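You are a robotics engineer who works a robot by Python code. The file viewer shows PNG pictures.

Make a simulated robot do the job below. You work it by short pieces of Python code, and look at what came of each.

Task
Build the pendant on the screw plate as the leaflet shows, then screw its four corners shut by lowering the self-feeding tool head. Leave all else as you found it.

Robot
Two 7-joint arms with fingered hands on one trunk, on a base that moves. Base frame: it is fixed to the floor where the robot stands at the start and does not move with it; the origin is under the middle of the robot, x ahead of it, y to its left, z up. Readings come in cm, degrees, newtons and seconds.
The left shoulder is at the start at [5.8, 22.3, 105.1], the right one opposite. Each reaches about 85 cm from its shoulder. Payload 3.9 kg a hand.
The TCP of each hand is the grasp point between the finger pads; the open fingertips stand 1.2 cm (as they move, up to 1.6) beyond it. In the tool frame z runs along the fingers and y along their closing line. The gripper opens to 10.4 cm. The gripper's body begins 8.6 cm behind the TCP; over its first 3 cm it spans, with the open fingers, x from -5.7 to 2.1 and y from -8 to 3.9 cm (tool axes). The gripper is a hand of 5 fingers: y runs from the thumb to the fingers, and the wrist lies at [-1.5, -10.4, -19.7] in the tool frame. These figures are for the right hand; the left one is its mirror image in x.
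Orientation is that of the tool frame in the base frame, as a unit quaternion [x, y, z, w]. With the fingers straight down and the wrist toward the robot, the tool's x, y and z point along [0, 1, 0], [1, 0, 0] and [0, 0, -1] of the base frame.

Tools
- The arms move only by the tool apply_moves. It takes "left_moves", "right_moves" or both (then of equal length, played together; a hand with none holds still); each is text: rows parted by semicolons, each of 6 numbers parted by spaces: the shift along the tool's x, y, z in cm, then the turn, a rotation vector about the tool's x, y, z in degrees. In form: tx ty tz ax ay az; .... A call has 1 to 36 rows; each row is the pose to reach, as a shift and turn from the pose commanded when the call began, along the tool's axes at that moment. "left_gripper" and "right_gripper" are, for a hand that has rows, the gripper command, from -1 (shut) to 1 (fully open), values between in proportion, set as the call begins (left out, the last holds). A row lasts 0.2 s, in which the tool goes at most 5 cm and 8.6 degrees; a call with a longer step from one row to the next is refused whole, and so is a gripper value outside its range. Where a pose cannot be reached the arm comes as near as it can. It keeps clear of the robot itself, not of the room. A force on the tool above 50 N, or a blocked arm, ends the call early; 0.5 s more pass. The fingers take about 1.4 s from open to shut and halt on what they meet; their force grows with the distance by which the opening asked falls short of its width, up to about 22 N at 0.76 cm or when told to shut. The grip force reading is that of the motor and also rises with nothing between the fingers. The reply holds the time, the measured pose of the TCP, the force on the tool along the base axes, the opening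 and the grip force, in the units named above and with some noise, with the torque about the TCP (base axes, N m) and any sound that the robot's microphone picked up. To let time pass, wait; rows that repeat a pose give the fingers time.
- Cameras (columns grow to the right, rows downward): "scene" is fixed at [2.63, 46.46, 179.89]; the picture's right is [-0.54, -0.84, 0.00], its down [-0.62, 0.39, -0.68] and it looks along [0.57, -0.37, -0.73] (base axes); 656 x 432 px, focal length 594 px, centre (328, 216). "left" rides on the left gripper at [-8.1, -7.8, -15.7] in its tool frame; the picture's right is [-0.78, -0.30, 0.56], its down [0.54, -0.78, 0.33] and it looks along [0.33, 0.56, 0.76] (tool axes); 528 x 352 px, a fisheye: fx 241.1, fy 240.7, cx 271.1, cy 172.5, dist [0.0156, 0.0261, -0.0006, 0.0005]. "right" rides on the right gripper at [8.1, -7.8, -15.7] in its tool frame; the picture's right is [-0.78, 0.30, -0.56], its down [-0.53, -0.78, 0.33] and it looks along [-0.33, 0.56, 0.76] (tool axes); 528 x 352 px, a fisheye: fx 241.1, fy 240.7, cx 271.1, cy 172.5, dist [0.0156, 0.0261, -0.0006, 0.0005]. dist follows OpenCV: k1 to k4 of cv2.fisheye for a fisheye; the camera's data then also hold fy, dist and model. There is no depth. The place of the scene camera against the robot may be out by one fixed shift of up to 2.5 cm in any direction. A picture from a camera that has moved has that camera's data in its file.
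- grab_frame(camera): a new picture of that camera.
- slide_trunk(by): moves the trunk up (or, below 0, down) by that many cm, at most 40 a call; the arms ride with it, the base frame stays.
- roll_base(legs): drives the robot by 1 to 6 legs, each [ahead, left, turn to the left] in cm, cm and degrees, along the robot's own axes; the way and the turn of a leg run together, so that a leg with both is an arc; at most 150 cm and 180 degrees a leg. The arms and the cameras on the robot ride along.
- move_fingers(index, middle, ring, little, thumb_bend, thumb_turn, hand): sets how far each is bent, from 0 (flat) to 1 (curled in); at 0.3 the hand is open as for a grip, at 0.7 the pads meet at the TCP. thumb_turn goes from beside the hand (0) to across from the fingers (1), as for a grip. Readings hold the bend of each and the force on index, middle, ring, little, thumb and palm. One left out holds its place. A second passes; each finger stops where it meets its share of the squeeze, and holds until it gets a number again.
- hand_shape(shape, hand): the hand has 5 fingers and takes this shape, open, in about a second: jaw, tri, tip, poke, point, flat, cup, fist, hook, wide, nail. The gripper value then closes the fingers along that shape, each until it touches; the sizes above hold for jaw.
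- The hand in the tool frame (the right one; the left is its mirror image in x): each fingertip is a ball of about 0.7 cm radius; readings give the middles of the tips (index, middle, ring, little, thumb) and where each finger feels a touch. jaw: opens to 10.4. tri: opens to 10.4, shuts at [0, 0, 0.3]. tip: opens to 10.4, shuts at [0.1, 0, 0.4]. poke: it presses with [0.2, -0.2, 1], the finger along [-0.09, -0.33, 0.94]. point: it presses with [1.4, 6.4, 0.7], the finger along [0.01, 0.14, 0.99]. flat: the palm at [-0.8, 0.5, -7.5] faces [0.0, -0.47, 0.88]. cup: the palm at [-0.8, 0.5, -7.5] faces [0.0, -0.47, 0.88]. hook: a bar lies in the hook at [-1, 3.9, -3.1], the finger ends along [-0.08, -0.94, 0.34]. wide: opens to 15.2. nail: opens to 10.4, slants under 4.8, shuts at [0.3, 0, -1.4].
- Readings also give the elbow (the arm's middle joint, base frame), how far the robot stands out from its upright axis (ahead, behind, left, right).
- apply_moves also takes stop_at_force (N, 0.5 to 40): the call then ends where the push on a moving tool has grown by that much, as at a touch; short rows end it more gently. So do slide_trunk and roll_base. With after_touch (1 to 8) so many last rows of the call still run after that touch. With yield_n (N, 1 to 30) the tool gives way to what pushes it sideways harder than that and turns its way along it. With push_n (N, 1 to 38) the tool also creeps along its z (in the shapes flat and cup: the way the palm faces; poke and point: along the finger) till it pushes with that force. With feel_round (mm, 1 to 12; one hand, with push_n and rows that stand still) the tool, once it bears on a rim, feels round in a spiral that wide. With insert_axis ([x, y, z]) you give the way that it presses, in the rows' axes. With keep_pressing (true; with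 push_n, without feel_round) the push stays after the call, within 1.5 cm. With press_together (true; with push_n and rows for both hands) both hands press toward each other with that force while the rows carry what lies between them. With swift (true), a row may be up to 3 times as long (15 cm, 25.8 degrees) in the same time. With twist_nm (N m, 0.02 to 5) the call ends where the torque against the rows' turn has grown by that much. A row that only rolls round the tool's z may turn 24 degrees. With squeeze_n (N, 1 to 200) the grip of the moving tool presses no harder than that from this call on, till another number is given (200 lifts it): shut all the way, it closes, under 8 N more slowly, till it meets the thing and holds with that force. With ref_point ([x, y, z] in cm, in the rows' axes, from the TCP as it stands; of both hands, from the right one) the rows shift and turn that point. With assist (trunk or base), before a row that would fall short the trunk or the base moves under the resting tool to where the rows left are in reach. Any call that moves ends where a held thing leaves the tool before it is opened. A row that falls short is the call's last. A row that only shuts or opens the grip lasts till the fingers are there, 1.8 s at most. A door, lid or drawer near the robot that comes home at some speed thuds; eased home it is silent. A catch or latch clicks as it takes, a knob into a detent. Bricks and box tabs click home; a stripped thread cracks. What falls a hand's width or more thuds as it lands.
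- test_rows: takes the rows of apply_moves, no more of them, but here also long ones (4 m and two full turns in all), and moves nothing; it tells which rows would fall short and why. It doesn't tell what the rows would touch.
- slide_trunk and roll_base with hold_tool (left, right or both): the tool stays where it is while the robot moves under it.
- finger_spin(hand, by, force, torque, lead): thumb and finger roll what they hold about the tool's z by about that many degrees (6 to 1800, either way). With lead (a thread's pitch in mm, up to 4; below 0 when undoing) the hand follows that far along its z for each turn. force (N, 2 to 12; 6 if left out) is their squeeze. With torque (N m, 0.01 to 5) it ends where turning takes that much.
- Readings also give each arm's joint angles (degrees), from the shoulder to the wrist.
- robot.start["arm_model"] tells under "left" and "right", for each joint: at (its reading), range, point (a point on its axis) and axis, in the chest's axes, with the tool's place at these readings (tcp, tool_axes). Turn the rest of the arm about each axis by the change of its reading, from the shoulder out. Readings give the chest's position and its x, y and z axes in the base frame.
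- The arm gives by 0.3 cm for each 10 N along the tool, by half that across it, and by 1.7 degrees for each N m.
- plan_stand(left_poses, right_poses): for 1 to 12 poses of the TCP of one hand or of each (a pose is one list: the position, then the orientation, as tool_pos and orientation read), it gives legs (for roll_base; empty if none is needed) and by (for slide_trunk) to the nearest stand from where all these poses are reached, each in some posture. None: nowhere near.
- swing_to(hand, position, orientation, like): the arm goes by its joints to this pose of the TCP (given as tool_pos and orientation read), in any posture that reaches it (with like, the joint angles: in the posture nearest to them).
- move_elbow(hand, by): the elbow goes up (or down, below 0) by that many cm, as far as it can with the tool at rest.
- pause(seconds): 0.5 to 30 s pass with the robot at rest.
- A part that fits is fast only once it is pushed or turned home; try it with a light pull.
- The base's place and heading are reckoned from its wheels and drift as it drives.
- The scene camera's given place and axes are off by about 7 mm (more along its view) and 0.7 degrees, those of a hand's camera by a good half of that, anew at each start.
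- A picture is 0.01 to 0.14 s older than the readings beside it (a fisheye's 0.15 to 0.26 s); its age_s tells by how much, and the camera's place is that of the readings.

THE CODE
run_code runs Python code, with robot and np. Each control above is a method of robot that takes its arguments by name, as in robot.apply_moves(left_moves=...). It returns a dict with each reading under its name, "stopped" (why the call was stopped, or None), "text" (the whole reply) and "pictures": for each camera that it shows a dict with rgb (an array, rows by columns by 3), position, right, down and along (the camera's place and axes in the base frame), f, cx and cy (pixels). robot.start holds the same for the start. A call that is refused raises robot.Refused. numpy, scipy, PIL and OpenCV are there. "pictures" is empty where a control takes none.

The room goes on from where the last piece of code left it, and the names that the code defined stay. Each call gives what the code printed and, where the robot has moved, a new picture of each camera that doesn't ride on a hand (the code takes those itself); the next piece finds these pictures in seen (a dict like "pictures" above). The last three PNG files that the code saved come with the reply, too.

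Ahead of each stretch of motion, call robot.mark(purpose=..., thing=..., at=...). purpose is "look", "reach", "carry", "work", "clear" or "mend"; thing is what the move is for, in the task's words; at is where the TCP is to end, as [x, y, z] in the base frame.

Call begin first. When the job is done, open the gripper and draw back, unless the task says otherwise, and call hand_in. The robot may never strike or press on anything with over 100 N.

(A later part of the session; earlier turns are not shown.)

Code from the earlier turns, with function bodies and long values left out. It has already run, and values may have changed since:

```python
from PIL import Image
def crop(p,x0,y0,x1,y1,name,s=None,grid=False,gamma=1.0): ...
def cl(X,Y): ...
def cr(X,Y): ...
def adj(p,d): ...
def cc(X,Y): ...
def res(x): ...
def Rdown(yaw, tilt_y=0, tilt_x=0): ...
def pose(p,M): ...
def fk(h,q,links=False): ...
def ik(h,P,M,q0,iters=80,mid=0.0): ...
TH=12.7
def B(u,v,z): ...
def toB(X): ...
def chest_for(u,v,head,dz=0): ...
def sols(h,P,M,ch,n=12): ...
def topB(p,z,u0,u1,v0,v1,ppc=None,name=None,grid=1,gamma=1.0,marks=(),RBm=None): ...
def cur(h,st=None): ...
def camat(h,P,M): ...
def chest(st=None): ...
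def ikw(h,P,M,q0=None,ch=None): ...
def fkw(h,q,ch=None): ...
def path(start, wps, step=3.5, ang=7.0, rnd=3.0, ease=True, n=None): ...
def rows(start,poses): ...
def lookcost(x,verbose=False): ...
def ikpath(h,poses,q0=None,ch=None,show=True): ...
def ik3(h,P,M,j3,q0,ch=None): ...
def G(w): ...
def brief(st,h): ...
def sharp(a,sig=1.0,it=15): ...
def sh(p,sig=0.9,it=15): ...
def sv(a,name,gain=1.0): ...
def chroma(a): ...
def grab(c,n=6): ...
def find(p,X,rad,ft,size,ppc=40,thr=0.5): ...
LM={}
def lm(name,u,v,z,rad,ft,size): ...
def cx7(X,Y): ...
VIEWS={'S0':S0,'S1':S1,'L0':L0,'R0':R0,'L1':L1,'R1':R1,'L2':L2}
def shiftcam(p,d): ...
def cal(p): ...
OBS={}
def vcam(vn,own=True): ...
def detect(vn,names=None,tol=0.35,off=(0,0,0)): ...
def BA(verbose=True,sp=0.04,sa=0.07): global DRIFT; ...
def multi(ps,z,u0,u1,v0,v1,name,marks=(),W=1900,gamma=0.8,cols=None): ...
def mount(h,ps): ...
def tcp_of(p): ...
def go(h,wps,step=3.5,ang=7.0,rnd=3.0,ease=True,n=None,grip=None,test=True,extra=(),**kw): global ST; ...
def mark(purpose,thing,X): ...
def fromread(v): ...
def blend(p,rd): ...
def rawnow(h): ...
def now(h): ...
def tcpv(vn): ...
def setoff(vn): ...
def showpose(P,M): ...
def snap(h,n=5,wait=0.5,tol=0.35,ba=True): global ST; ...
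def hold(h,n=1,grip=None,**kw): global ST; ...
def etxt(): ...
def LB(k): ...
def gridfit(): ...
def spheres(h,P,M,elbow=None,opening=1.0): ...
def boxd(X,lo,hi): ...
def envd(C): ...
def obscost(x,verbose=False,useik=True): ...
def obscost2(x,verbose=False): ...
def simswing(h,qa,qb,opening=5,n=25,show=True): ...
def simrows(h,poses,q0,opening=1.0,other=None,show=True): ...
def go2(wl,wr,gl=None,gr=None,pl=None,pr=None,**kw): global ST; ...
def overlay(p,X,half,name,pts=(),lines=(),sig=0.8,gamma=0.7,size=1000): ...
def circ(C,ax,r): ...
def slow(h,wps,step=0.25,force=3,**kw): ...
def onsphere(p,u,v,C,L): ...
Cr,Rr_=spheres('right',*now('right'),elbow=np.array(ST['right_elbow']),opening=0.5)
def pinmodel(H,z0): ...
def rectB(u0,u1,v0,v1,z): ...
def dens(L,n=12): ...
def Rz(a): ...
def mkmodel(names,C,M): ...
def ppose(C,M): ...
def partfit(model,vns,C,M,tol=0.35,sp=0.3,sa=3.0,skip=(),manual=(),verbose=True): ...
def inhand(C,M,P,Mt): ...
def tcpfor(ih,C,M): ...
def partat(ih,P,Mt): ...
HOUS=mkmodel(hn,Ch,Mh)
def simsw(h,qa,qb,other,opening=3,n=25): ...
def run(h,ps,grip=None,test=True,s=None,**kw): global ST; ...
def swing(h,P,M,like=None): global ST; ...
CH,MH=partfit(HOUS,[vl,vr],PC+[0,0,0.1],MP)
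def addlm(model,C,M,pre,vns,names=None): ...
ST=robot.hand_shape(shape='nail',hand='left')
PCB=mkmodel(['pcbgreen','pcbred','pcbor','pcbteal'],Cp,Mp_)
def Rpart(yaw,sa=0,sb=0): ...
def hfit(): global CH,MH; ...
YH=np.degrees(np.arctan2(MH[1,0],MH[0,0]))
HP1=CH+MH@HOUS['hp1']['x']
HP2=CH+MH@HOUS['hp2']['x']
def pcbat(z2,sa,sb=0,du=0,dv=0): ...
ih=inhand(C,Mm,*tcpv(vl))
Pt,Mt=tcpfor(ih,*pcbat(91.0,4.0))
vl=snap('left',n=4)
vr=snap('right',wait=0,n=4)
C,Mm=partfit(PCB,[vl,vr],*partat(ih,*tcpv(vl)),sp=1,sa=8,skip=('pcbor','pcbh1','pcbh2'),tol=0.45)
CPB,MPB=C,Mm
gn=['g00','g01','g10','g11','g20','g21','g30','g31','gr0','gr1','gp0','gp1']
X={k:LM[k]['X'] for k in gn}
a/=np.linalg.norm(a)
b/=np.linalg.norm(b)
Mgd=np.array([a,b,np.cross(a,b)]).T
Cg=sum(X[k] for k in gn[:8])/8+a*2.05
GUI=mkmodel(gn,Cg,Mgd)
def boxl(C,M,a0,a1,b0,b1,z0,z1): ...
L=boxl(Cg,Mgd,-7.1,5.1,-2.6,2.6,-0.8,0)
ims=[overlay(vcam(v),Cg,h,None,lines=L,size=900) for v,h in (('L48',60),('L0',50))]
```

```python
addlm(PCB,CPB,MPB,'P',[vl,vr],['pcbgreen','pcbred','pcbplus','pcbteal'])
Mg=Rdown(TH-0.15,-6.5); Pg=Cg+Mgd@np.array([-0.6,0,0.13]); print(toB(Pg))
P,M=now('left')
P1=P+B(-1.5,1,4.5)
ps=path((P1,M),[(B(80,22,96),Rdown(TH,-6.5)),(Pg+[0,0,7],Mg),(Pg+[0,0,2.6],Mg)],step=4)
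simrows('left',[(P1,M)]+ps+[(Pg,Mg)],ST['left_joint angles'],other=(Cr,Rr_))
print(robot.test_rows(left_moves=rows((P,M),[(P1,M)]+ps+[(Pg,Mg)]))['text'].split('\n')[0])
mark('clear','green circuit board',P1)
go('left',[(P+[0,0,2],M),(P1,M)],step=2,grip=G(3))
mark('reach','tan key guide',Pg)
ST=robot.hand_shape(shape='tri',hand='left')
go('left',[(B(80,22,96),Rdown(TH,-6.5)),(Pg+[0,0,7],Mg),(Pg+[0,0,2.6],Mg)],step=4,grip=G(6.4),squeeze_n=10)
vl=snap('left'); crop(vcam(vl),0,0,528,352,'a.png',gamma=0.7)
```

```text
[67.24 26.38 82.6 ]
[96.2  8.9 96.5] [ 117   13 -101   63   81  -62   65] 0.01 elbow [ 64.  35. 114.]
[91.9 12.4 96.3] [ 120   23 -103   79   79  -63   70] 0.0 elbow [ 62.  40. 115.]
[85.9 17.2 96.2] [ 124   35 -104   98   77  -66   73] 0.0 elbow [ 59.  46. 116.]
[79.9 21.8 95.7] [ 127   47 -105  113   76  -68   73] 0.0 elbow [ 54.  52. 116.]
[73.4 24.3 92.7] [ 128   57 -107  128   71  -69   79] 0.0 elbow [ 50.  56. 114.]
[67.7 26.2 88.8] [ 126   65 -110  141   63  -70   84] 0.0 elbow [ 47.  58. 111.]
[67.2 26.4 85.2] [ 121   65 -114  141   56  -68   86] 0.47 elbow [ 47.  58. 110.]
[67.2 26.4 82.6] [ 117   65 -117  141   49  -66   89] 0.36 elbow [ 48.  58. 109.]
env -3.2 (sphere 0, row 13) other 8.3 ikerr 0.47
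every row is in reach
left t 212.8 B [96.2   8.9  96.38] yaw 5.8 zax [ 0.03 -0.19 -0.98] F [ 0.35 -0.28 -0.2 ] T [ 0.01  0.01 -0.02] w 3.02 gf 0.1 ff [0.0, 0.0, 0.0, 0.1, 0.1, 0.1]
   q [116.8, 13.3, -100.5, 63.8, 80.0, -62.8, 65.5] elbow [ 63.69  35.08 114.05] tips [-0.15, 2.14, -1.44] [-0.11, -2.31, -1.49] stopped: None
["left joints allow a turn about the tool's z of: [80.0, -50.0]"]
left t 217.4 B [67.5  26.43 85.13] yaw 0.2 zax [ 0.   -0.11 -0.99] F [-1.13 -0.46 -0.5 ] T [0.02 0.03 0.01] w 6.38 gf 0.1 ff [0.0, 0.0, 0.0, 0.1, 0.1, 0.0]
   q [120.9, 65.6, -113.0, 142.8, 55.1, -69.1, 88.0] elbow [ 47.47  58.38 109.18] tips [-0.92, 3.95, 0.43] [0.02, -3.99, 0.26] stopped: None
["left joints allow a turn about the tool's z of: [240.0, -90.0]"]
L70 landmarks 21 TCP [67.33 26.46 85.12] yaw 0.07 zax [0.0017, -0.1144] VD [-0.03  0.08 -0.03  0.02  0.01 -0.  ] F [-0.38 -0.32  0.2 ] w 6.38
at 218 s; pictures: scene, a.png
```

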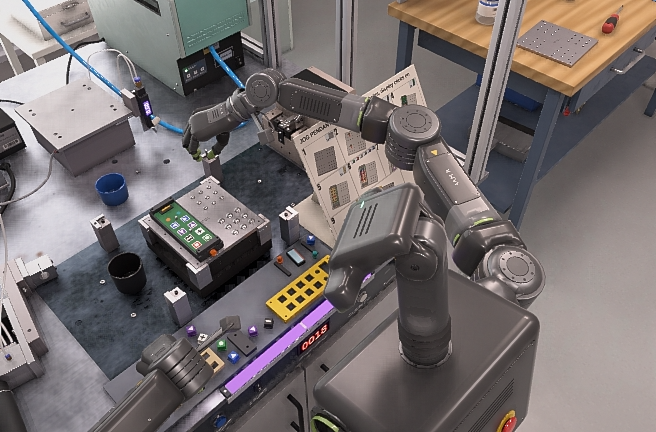

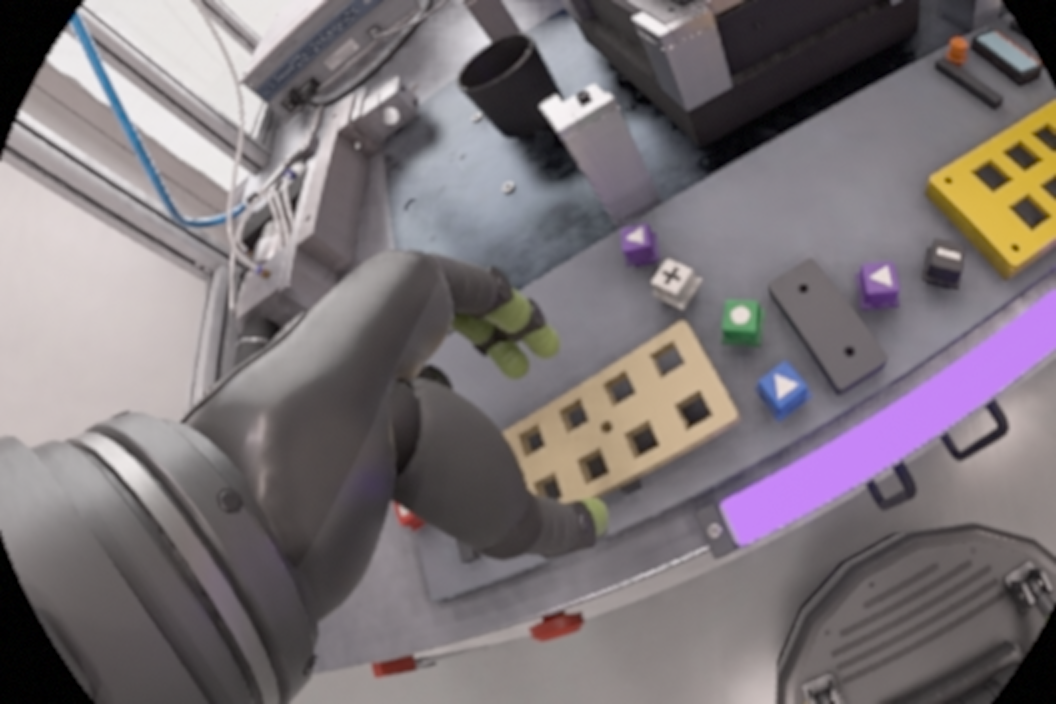

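```python
go('left',[(Pg,Mg)],step=0.6,rnd=0.1,stop_at_force=4)
hold('left',1,grip=-1,squeeze_n=10)
print(showpose(*now('left')),ST['left_fingertips'],ST.get('left_touch'))
```

```text
left t 219.8 B [67.29 26.41 82.59] yaw -0.4 zax [-0.   -0.12 -0.99] F [-0.43 -0.11 -0.8 ] T [ 0.02 -0.01 -0.02] w 6.38 gf 0.1 ff [0.0, 0.0, 0.0, 0.0, 0.0, 0.1]
   q [116.5, 65.3, -114.6, 142.7, 48.9, -67.6, 89.7] elbow [ 47.91  58.55 108.05] tips [-0.92, 3.95, 0.43] [0.02, -3.99, 0.26] stopped: None
["left joints allow a turn about the tool's z of: [240.0, -90.0]"]
left t 221.4 B [67.29 26.41 82.61] yaw -0.4 zax [-0.   -0.12 -0.99] F [0.31 0.03 0.7 ] T [-0.02 -0.03  0.02] w 4.28 gf 10.0 ff [5.2, 5.2, 0.1, 0.0, 10.1, 0.0]
   q [116.5, 65.3, -114.6, 142.7, 48.9, -67.6, 89.8] elbow [ 47.91  58.55 108.05] tips [-0.95, 2.97, 0.48] [0.05, -3.12, 0.27] stopped: None
[67.16 26.34 82.64] yaw -0.42 zax [-0.0008, -0.1166] [[-0.95, 2.97, 0.48], [0.97, 2.88, 0.39], [2.47, -0.68, -5.97], [3.64, -0.76, -6.6], [0.05, -3.12, 0.27]] [[-0.89, 2.44, 0.35], [0.91, 2.45, 0.4], None, None, [0.02, -2.58, 0.32]]
at 221 s; pictures: scene
```

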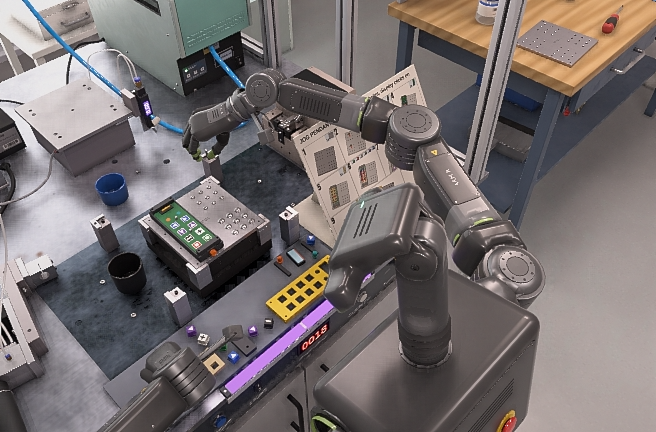

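```python
for k in gn: LM[k]['gone']=True
s=now('left'); P,M=s; ih=inhand(Cg,Mgd,P,M)
hfit(); CHc=toB(CH); YH=np.degrees(np.arctan2(MH[1,0],MH[0,0]))
Pt,Mt=tcpfor(ih,B(CHc[0],CHc[1],92.8),Rpart(YH)); print(showpose(Pt,Mt))
ps=path(s,[(P+B(1,0,9),M),(B(78,19,96),Rdown(TH-35)),(Pt+[0,0,2.5],Mt),(Pt,Mt)],step=3.2,ang=6.5,rnd=4)
simrows('left',ps,ST['left_joint angles'],other=(Cr,Rr_))
mark('carry','tan key guide',Pt-[0,0,1.2])
run('left',ps,s=s)
vl=snap('left',n=4); vr=snap('right',wait=0,n=4); print(ST['left_finger forces'],ST['left_fingertips'],ST.get('left_touch'))
C,Mm=partfit(GUI,[vl,vr],*partat(ih,*tcpv(vl)),sp=1,sa=8,tol=0.45)
crop(vcam(vl),200,80,450,330,'a.png',gamma=0.7); crop(vcam(vr),0,0,280,200,'b.png',gamma=0.6)
```

```text
housing [91.27  7.7  89.12] yaw 0.05, slope along a 0.00, along b 0.00
[90.63  7.78 92.96] yaw -90.21 zax [-0.0025, 0.0034]
[67.3 26.3 84. ] [ 119   66 -114  142   53  -68   88] 0.1 elbow [ 47.  58. 109.]
[69.1 25.6 91.7] [ 129   64 -107  137   71  -70   76] 0.0 elbow [ 47.  58. 112.]
[74.1 21.9 94.3] [ 128   55 -105  123   81  -62   53] 0.01 elbow [ 51.  55. 114.]
[79.  18.1 95.9] [ 125   45 -102  107   94  -57   25] 0.01 elbow [ 55.  51. 114.]
[83.3 14.3 95.8] [117  36 -96  88 108 -58  -6] 0.01 elbow [ 59.  47. 113.]
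[87.5 10.6 95.6] [111  22 -90  64 118 -68 -36] 0.02 elbow [ 63.  40. 111.]
[90.6  7.8 93.9] [107   6 -86  35 123 -81 -61] 0.01 elbow [ 65.  31. 109.]
[90.6  7.8 93. ] [107   7 -86  36 123 -80 -61] 0.02 elbow [ 65.  31. 109.]
env -1.8 (sphere 0, row 0) other 5.3 ikerr 0.10
left t 226.8 B [90.73  7.89 92.95] yaw -90.1 zax [ 0.    0.01 -1.  ] F [ 0.58  0.28 -1.2 ] T [0.03 0.   0.01] w 4.26 gf 10.0 ff [5.1, 4.9, 0.1, 0.1, 10.0, 0.0]
   q [105.8, 7.6, -83.9, 38.0, 119.4, -79.7, -59.7] elbow [ 65.03  31.83 108.55] tips [-0.95, 2.97, 0.48] [0.05, -3.12, 0.27] stopped: None
L71 landmarks 26 TCP [90.71  7.78 93.02] yaw -90.17 zax [0.0013, 0.0091] VD [-0.03 -0.01 -0.01  0.02  0.04 -0.  ] F [-0.19  0.97 -0.9 ] w 4.26
R72 landmarks 6 TCP [100.65  -5.61  96.17] yaw 63.41 zax [0.3389, 0.0623] VD [ 0.03 -0.03 -0.01 -0.   -0.   -0.01] F [ 0.73  0.04 -0.1 ] w 1.15
[5.3, 4.7, 0.1, 0.1, 10.0, 0.0] [[-0.95, 2.97, 0.48], [0.97, 2.88, 0.39], [2.48, -0.43, -6.52], [3.67, -0.62, -7.09], [0.14, -3.04, 0.29]] [[-0.86, 2.41, 0.4], [0.9, 2.44, 0.39], None, None, [0.06, -2.55, 0.31]]
[('L71', 'g10', 0.2), ('L71', 'g11', 0.2), ('L71', 'g20', 0.2), ('L71', 'g21', 0.2), ('L71', 'g30', 0.3), ('L71', 'g31', 0.1), ('L71', 'gp1', 0.2), ('R72', 'g20', 0.0), ('R72', 'g21', 0.2), ('R72', 'g30', 0.2), ('R72', 'g31', 0.1), ('R72', 'gp1', 0.2)]
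part [91.4   7.88 92.84] yaw -0.71, slope along a 0.57, along b 1.07 sd [0.01 0.02 0.03 0.69 0.47 0.27]
at 228 s; pictures: scene, a.png, b.png
```

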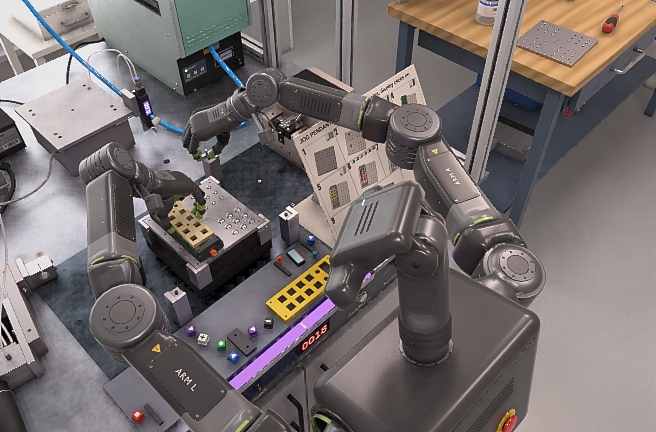

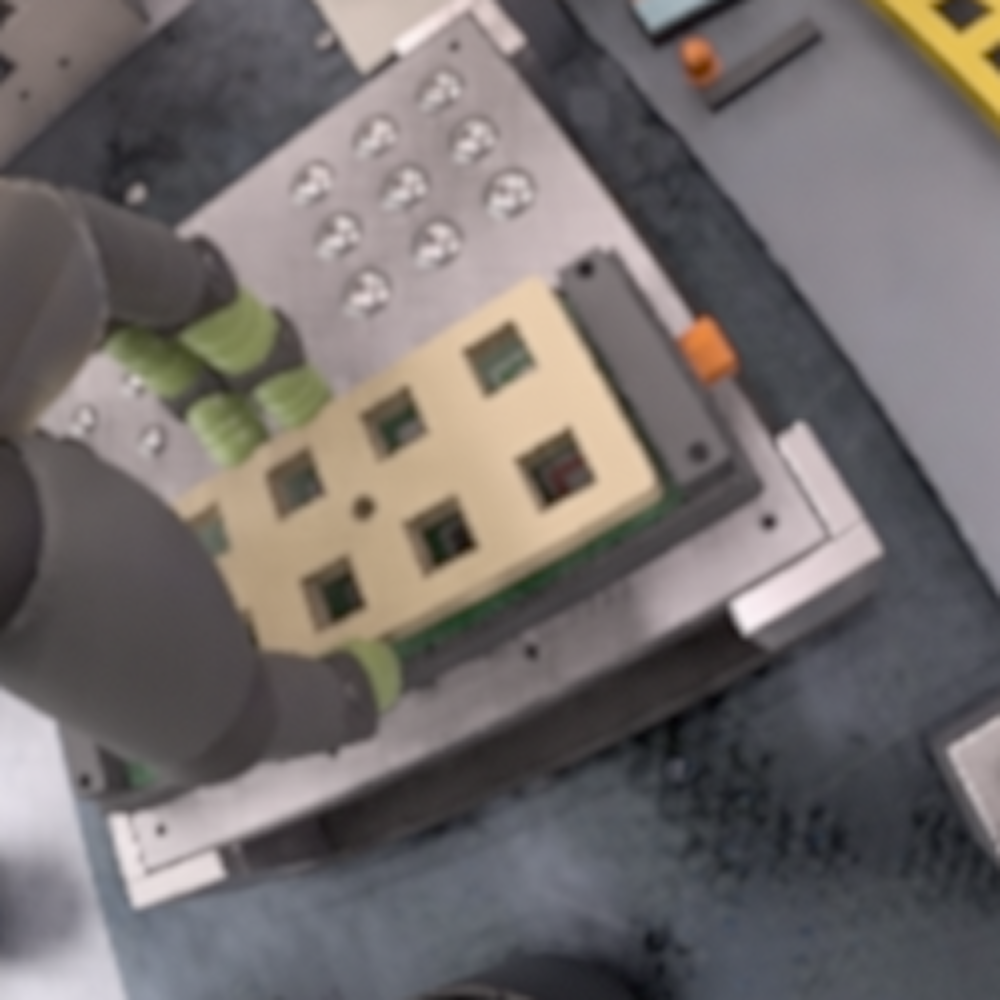

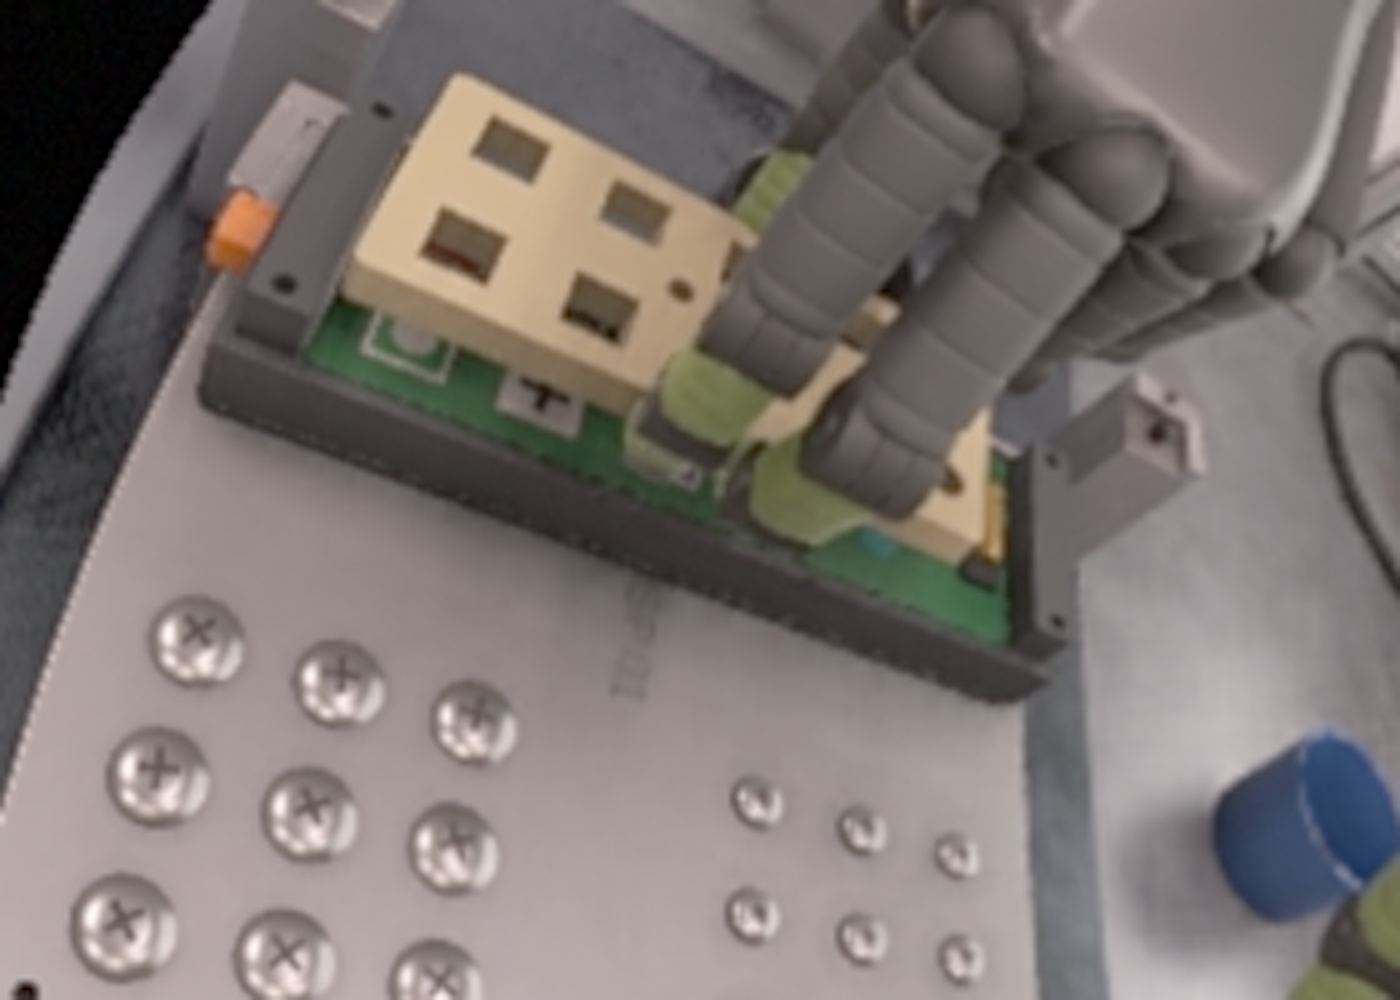

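```python
ih=inhand(C,Mm,*tcpv(vl))
Pt,Mt=tcpfor(ih,B(CHc[0],CHc[1],92.3),Rpart(YH))
go('left',[(Pt,Mt)],n=3,ease=False)
vl=snap('left',n=4); vr=snap('right',wait=0,n=4)
C,Mm=partfit(GUI,[vl,vr],*partat(ih,*tcpv(vl)),sp=0.3,sa=1,tol=0.3)
print('gp0',toB(C+Mm@GUI['gp0']['x']),'gp1',toB(C+Mm@GUI['gp1']['x']),toB(CH+MH@HOUS['hp1']['x']),toB(CH+MH@HOUS['hp2']['x']))
```

```text
left t 229.4 B [90.6   7.57 92.47] yaw -89.5 zax [-0.01 -0.01 -1.  ] F [ 1.22  0.85 -0.3 ] T [-0.03  0.04 -0.02] w 4.42 gf 9.8 ff [5.3, 4.6, 0.0, 0.0, 10.0, 0.0]
   q [105.7, 8.5, -86.5, 39.4, 122.5, -77.5, -59.4] elbow [ 65.01  32.22 108.26] tips [-0.95, 2.97, 0.48] [0.01, -3.11, 0.29] stopped: None
["left joints allow a turn about the tool's z of: [10.0, -160.0]"]
L73 landmarks 26 TCP [90.56  7.61 92.44] yaw -89.55 zax [-0.0071, -0.0087] VD [-0.05 -0.05  0.01 -0.03  0.03 -0.  ] F [ 0.28 -0.58 -0.2 ] w 4.39
R74 landmarks 6 TCP [100.66  -5.61  96.16] yaw 63.40 zax [0.3392, 0.0621] VD [ 0.02 -0.03 -0.01  0.01 -0.01 -0.  ] F [0.48 0.3  0.2 ] w 1.15
[('L73', 'g10', 0.2), ('L73', 'g11', 0.1), ('L73', 'g20', 0.2), ('L73', 'g21', 0.2), ('L73', 'g30', 0.1), ('L73', 'g31', 0.1), ('L73', 'gp1', 0.2), ('R74', 'g20', 0.0), ('R74', 'g21', 0.1), ('R74', 'g30', 0.2), ('R74', 'g31', 0.1), ('R74', 'gp1', 0.3)]
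part [91.19  7.74 92.25] yaw 1.11, slope along a -1.84, along b -0.13 sd [0.01 0.02 0.03 0.58 0.45 0.26]
gp0 [94.1   7.81 92.18] gp1 [89.15  7.7  92.34] [94.15  7.72 91.37] [89.22  7.71 91.36]
at 230 s; pictures: scene
```

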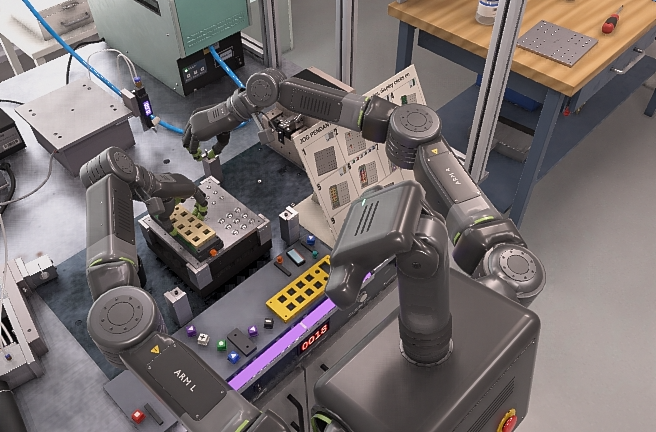

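```python
L=boxl(C,Mm,-7.2,5.0,-2.5,2.5,-0.72,0)
Xn=C+Mm@np.array([-6.5,0,0])
Image.fromarray(np.hstack([overlay(vcam(vl),Xn,50,None,lines=L,size=900),overlay(vcam(vr),Xn,40,None,lines=L,size=900)])).save('a.png')
Image.fromarray(np.hstack([overlay(vcam(vl),Xn,50,None,size=900),overlay(vcam(vr),Xn,40,None,size=900)])).save('b.png')
print(ST['left_mean force'],ST['left_finger forces'],ST['left_touch'])
```

```text
[0.16, -0.39, -0.38] [5.5, 4.7, 0.1, 0.1, 10.0, 0.0] [[-0.92, 2.42, 0.38], [0.82, 2.44, 0.4], None, None, [-0.13, -2.59, 0.33]]
at 230 s; pictures: a.png, b.png
```

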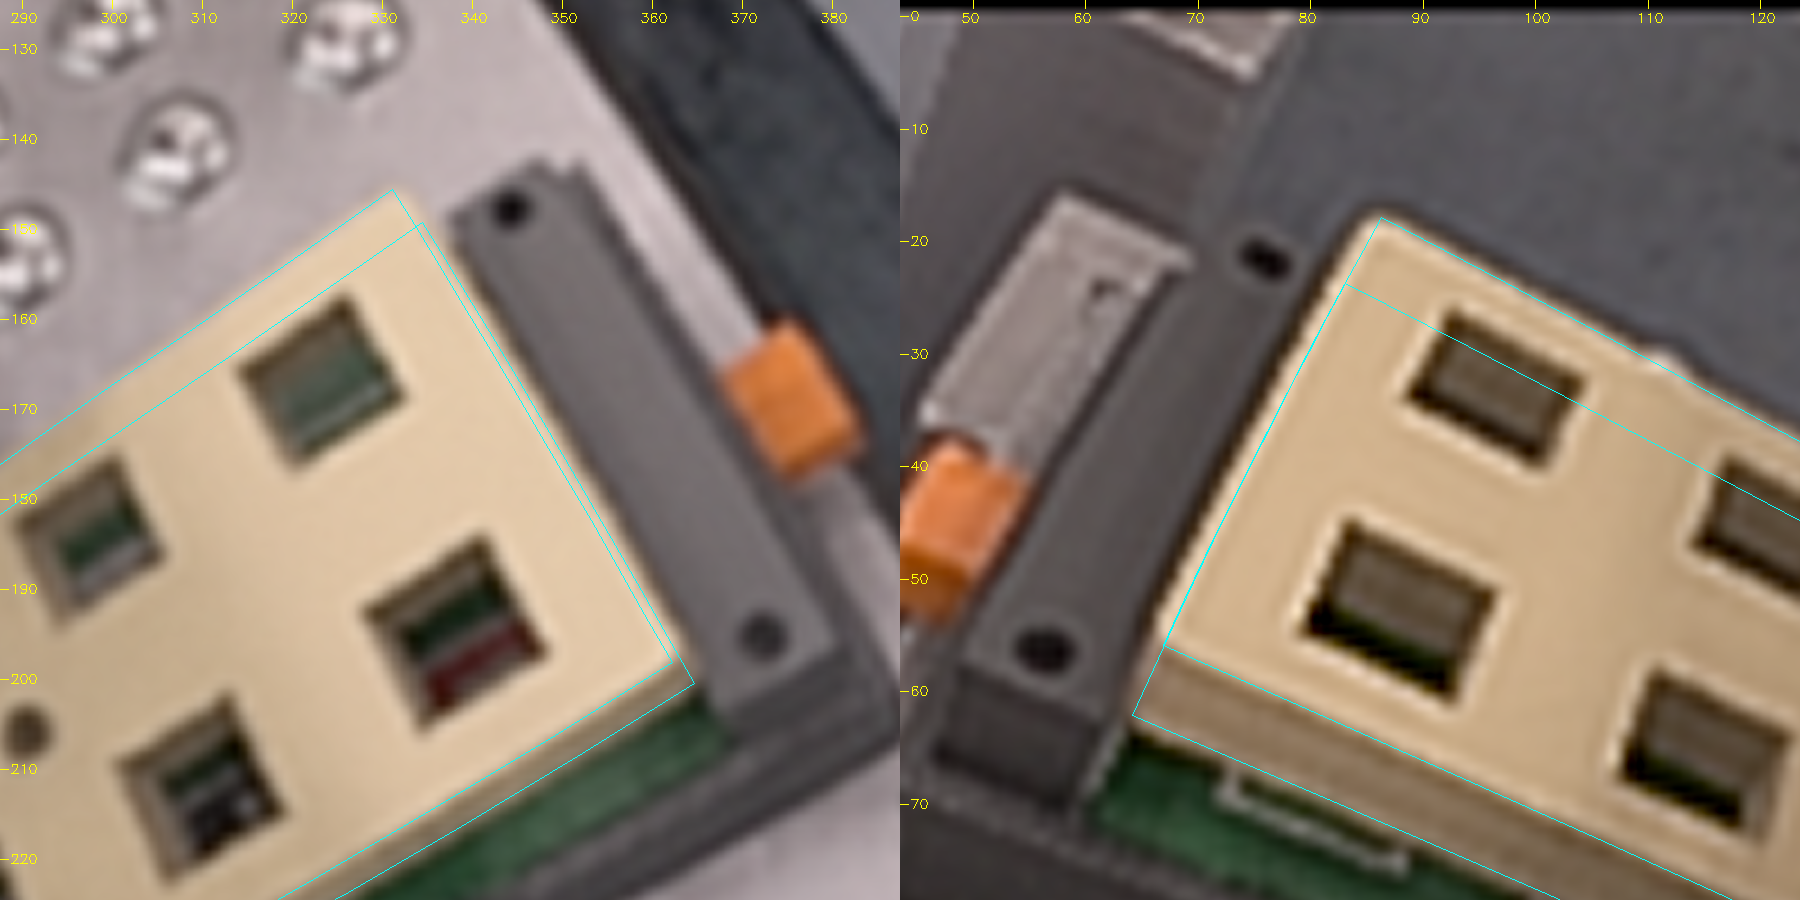

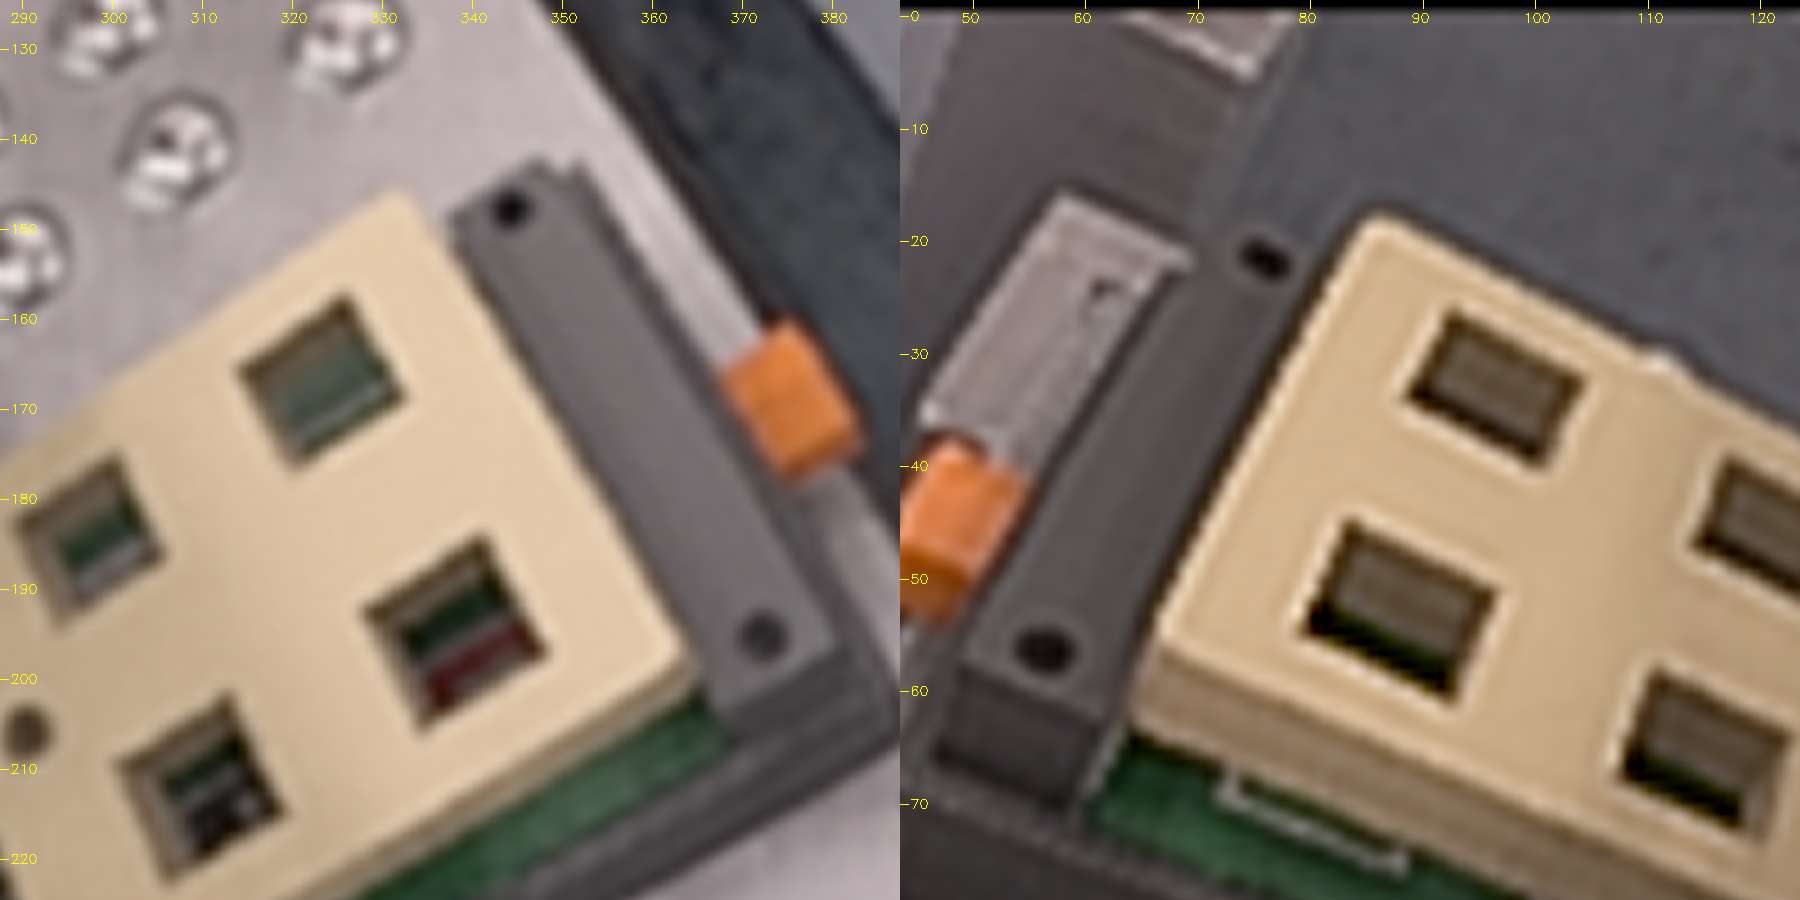

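```python
ih=inhand(C,Mm,*tcpv(vl))
P1,M1=tcpfor(ih,B(CHc[0]+0.07,CHc[1],92.3),Rpart(YH+0.1,-0.8)); P2,M2=tcpfor(ih,B(CHc[0]+0.05,CHc[1],91.3),Rpart(YH+0.1,-0.3))
go('left',[(P1,M1)],n=2,ease=False)
slow('left',[(P2,M2)],step=0.15,force=3)
vl=snap('left',n=4); vr=snap('right',wait=0,n=4); print(ST['left_mean force'],ST['left_finger forces'],ST.get('left_touch'))
C,Mm=partfit(GUI,[vl,vr],*partat(ih,*tcpv(vl)),sp=0.5,sa=4,tol=0.4)
print('gp0',toB(C+Mm@GUI['gp0']['x']),'gp1',toB(C+Mm@GUI['gp1']['x']))
crop(vcam(vl),200,80,450,330,'a.png',gamma=0.7); crop(vcam(vr),0,0,280,200,'b.png',gamma=0.6)
```

```text
left t 230.7 B [90.71  7.49 92.44] yaw -90.4 zax [ 0.01 -0.01 -1.  ] F [-0.64 -0.57 -0.7 ] T [-0.02 -0.02  0.01] w 4.39 gf 10.0 ff [5.4, 4.8, 0.0, 0.0, 10.0, 0.0]
   q [105.7, 8.0, -86.3, 38.6, 122.3, -77.8, -60.9] elbow [ 64.97  31.86 108.56] tips [-0.95, 2.97, 0.48] [-0.12, -3.12, 0.26] stopped: None
["left joints allow a turn about the tool's z of: [10.0, -160.0]"]
left t 232.6 B [90.79  7.77 91.85] yaw -90.5 zax [ 0.01 -0.   -1.  ] F [-1.03 -0.49  0.  ] T [-0.01  0.01 -0.02] w 4.02 gf 10.1 ff [4.7, 4.4, 0.0, 0.0, 8.0, 0.0]
   q [105.1, 8.6, -86.2, 39.8, 121.6, -77.2, -60.7] elbow [ 65.06  32.52 108.35] tips [-0.84, 2.74, 0.4] [-0.13, -2.81, 0.33] stopped: stopped in row 7 (left hand): the force on the tool changed by as much as was asked; the commanded pose now lies on the row's line, as far along as the tool got
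["left joints allow a turn about the tool's z of: [10.0, -160.0]", "stopped in row 7 (left hand): the force on the tool changed by as much as was asked; the commanded pose now lies on the row's line, as far along as the tool got"]
L75 landmarks 25 TCP [90.69  7.7  91.91] yaw -90.46 zax [0.02, -0.003] VD [-0.02  0.02 -0.04 -0.08 -0.06  0.09] F [ 0.38 -0.6   1.2 ] w 3.99
R76 landmarks 6 TCP [100.65  -5.61  96.17] yaw 63.41 zax [0.3396, 0.0613] VD [ 0.02 -0.01 -0.01  0.   -0.01 -0.01] F [-0.43 -0.11  0.  ] w 1.15
[-0.73, -0.27, 0.38] [5.3, 4.4, 0.1, 0.1, 8.2, 0.0] [[-0.92, 2.47, 0.48], [0.92, 2.41, 0.36], None, None, [-0.14, -2.58, 0.26]]
[('L75', 'g10', 0.3), ('L75', 'g11', 0.2), ('L75', 'g20', 0.2), ('L75', 'g21', 0.3), ('L75', 'g30', 0.1), ('L75', 'g31', 0.1), ('L75', 'gp1', 0.2), ('R76', 'g20', 0.1), ('R76', 'g21', 0.1), ('R76', 'g30', 0.2), ('R76', 'g31', 0.1), ('R76', 'gp1', 0.2)]
part [91.28  7.78 91.73] yaw 0.03, slope along a 1.56, along b -0.52 sd [0.01 0.02 0.03 0.68 0.49 0.27]
gp0 [94.19  7.79 91.83] gp1 [89.24  7.78 91.69]
at 233 s; pictures: scene, a.png, b.png
```

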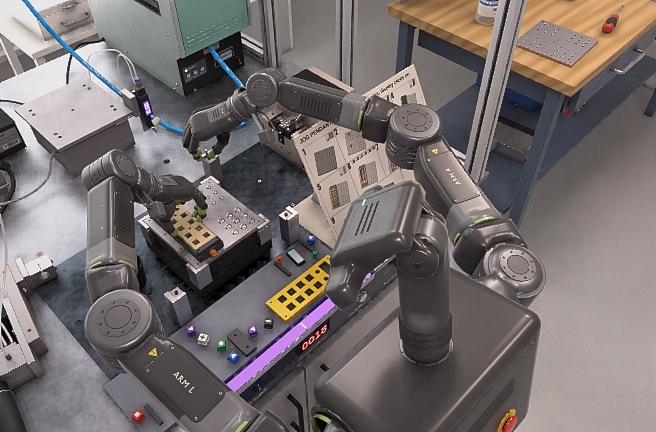

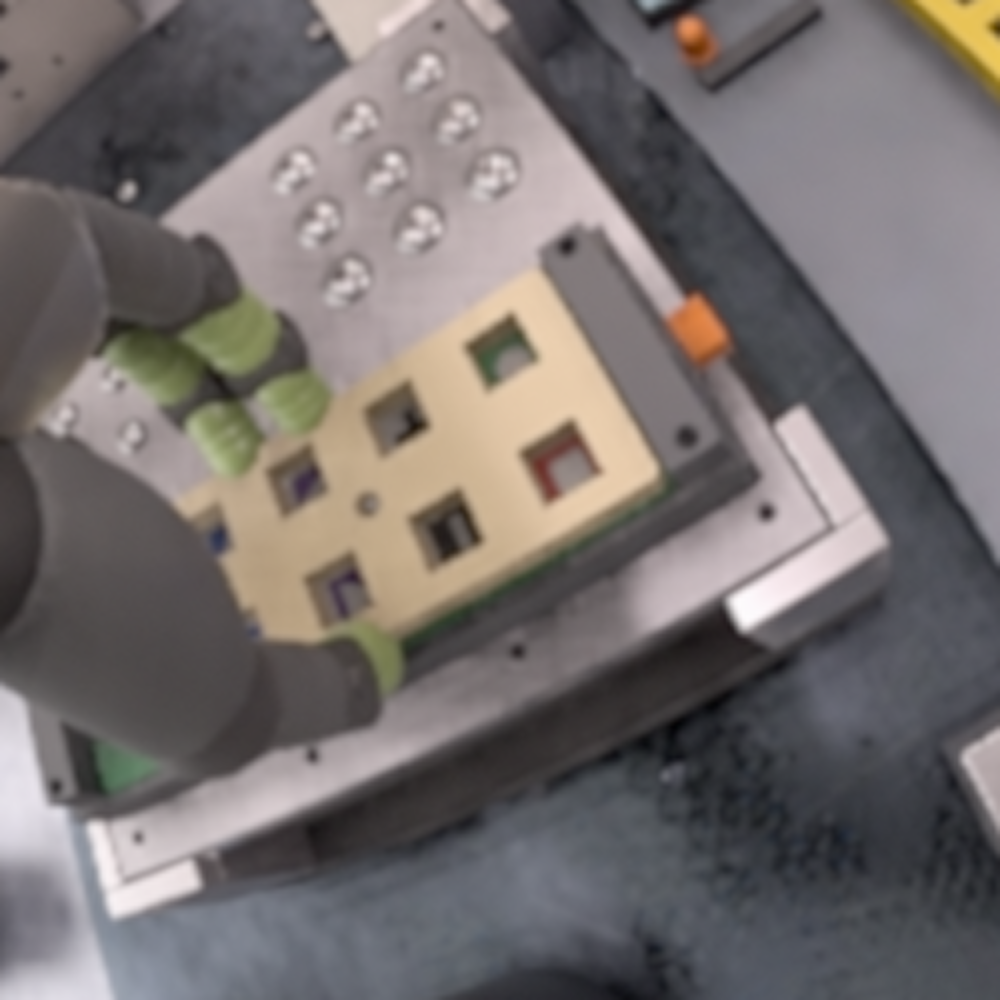

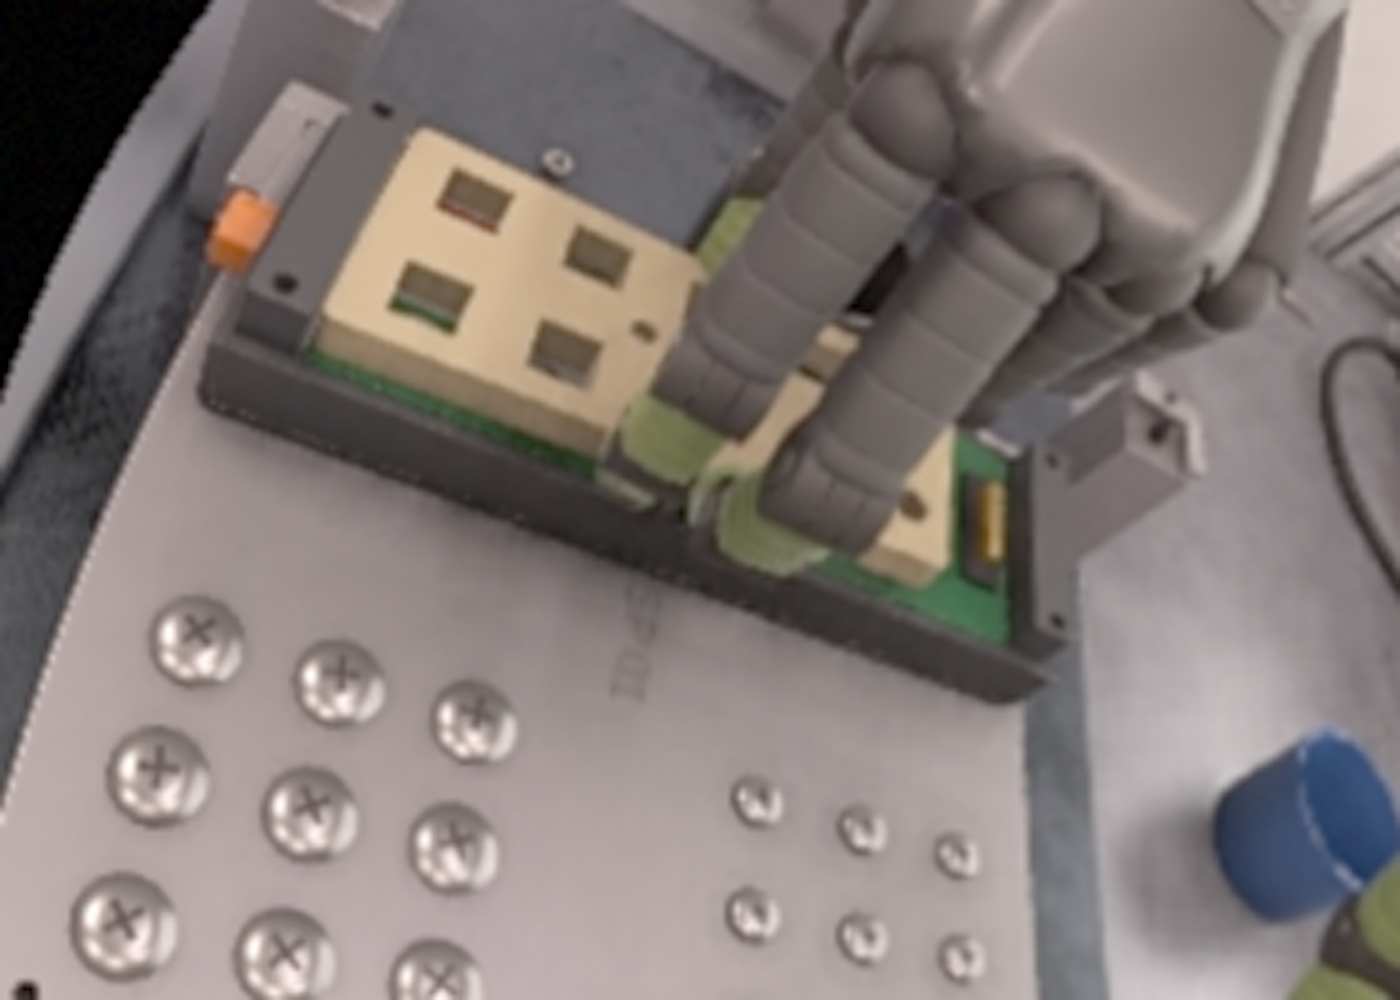

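```python
KEYS=['kred','kgreen','kblack','kwhite','kpurp1','kpurp2','kblue1','kblue2']
best={}
for k in KEYS:
    vs=[v for v in OBS if k in OBS[v] and VIEWS[v]['cam']!='scene']
    vs.sort(key=lambda v:np.linalg.norm(vcam(v)['position']-LM[k]['X'])); best[k]=vs; print(k,LB(k),vs)
rowsI=[]
for k in KEYS:
    c=LB(k); vs=(best[k]+['S0','S1','S3'])[:4]
    rowsI.append(np.vstack([topB(vcam(v),c[2],c[0]-1.6,c[0]+1.6,c[1]-1.6,c[1]+1.6,ppc=74,gamma=0.7,grid=0) for v in vs]))
Image.fromarray(np.hstack(rowsI)).save('a.png')
ims=[overlay(vcam(v),LM[k]['X']-[0,0,0.9],22,None,size=600) for k,v in (('kwhite','L70'),('kgreen','L70'),('kblack','L20'),('kpurp2','L70'),('kwhite','L48'),('kblue2','L48'))]
Image.fromarray(np.vstack([np.hstack(ims[:3]),np.hstack(ims[3:])])).save('b.png')
```

```text
kred [67.96 36.39 83.05] ['L1']
kgreen [68.64 17.5  83.03] ['L6', 'L4', 'L70', 'L20', 'L48', 'L2', 'L53', 'L0', 'R1', 'R0']
kblack [66.02  8.01 83.05] ['L20', 'L21', 'L6', 'L5', 'L19', 'L48', 'L4', 'L70', 'L2', 'L51', 'L75', 'L73', 'L49', 'L71', 'L53', 'L0', 'R1', 'R0']
kwhite [72.2  19.15 83.05] ['L70', 'L48', 'L2', 'L1', 'L53', 'R1', 'L0']
kpurp1 [75.32 19.54 83.08] ['L70', 'L51', 'L75', 'L73', 'L49', 'L71', 'L1', 'L53', 'R1', 'L0', 'R0']
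kpurp2 [66.79 11.24 83.05] ['L6', 'L5', 'L20', 'L21', 'L4', 'L19', 'L48', 'L70', 'L2', 'L75', 'L73', 'L49', 'L71', 'L53', 'L0', 'R1', 'R0']
kblue1 [64.96 17.53 83.04] ['L5', 'L6', 'L4', 'L70', 'L2', 'L48', 'L0', 'L53']
kblue2 [ 75.56 -12.73  83.06] ['L48', 'L34', 'L32', 'L19', 'L42', 'L44', 'L40', 'L51', 'L47', 'L75', 'L73', 'L49', 'L71', 'R1', 'L53', 'R0']
at 233 s; pictures: a.png, b.png
```

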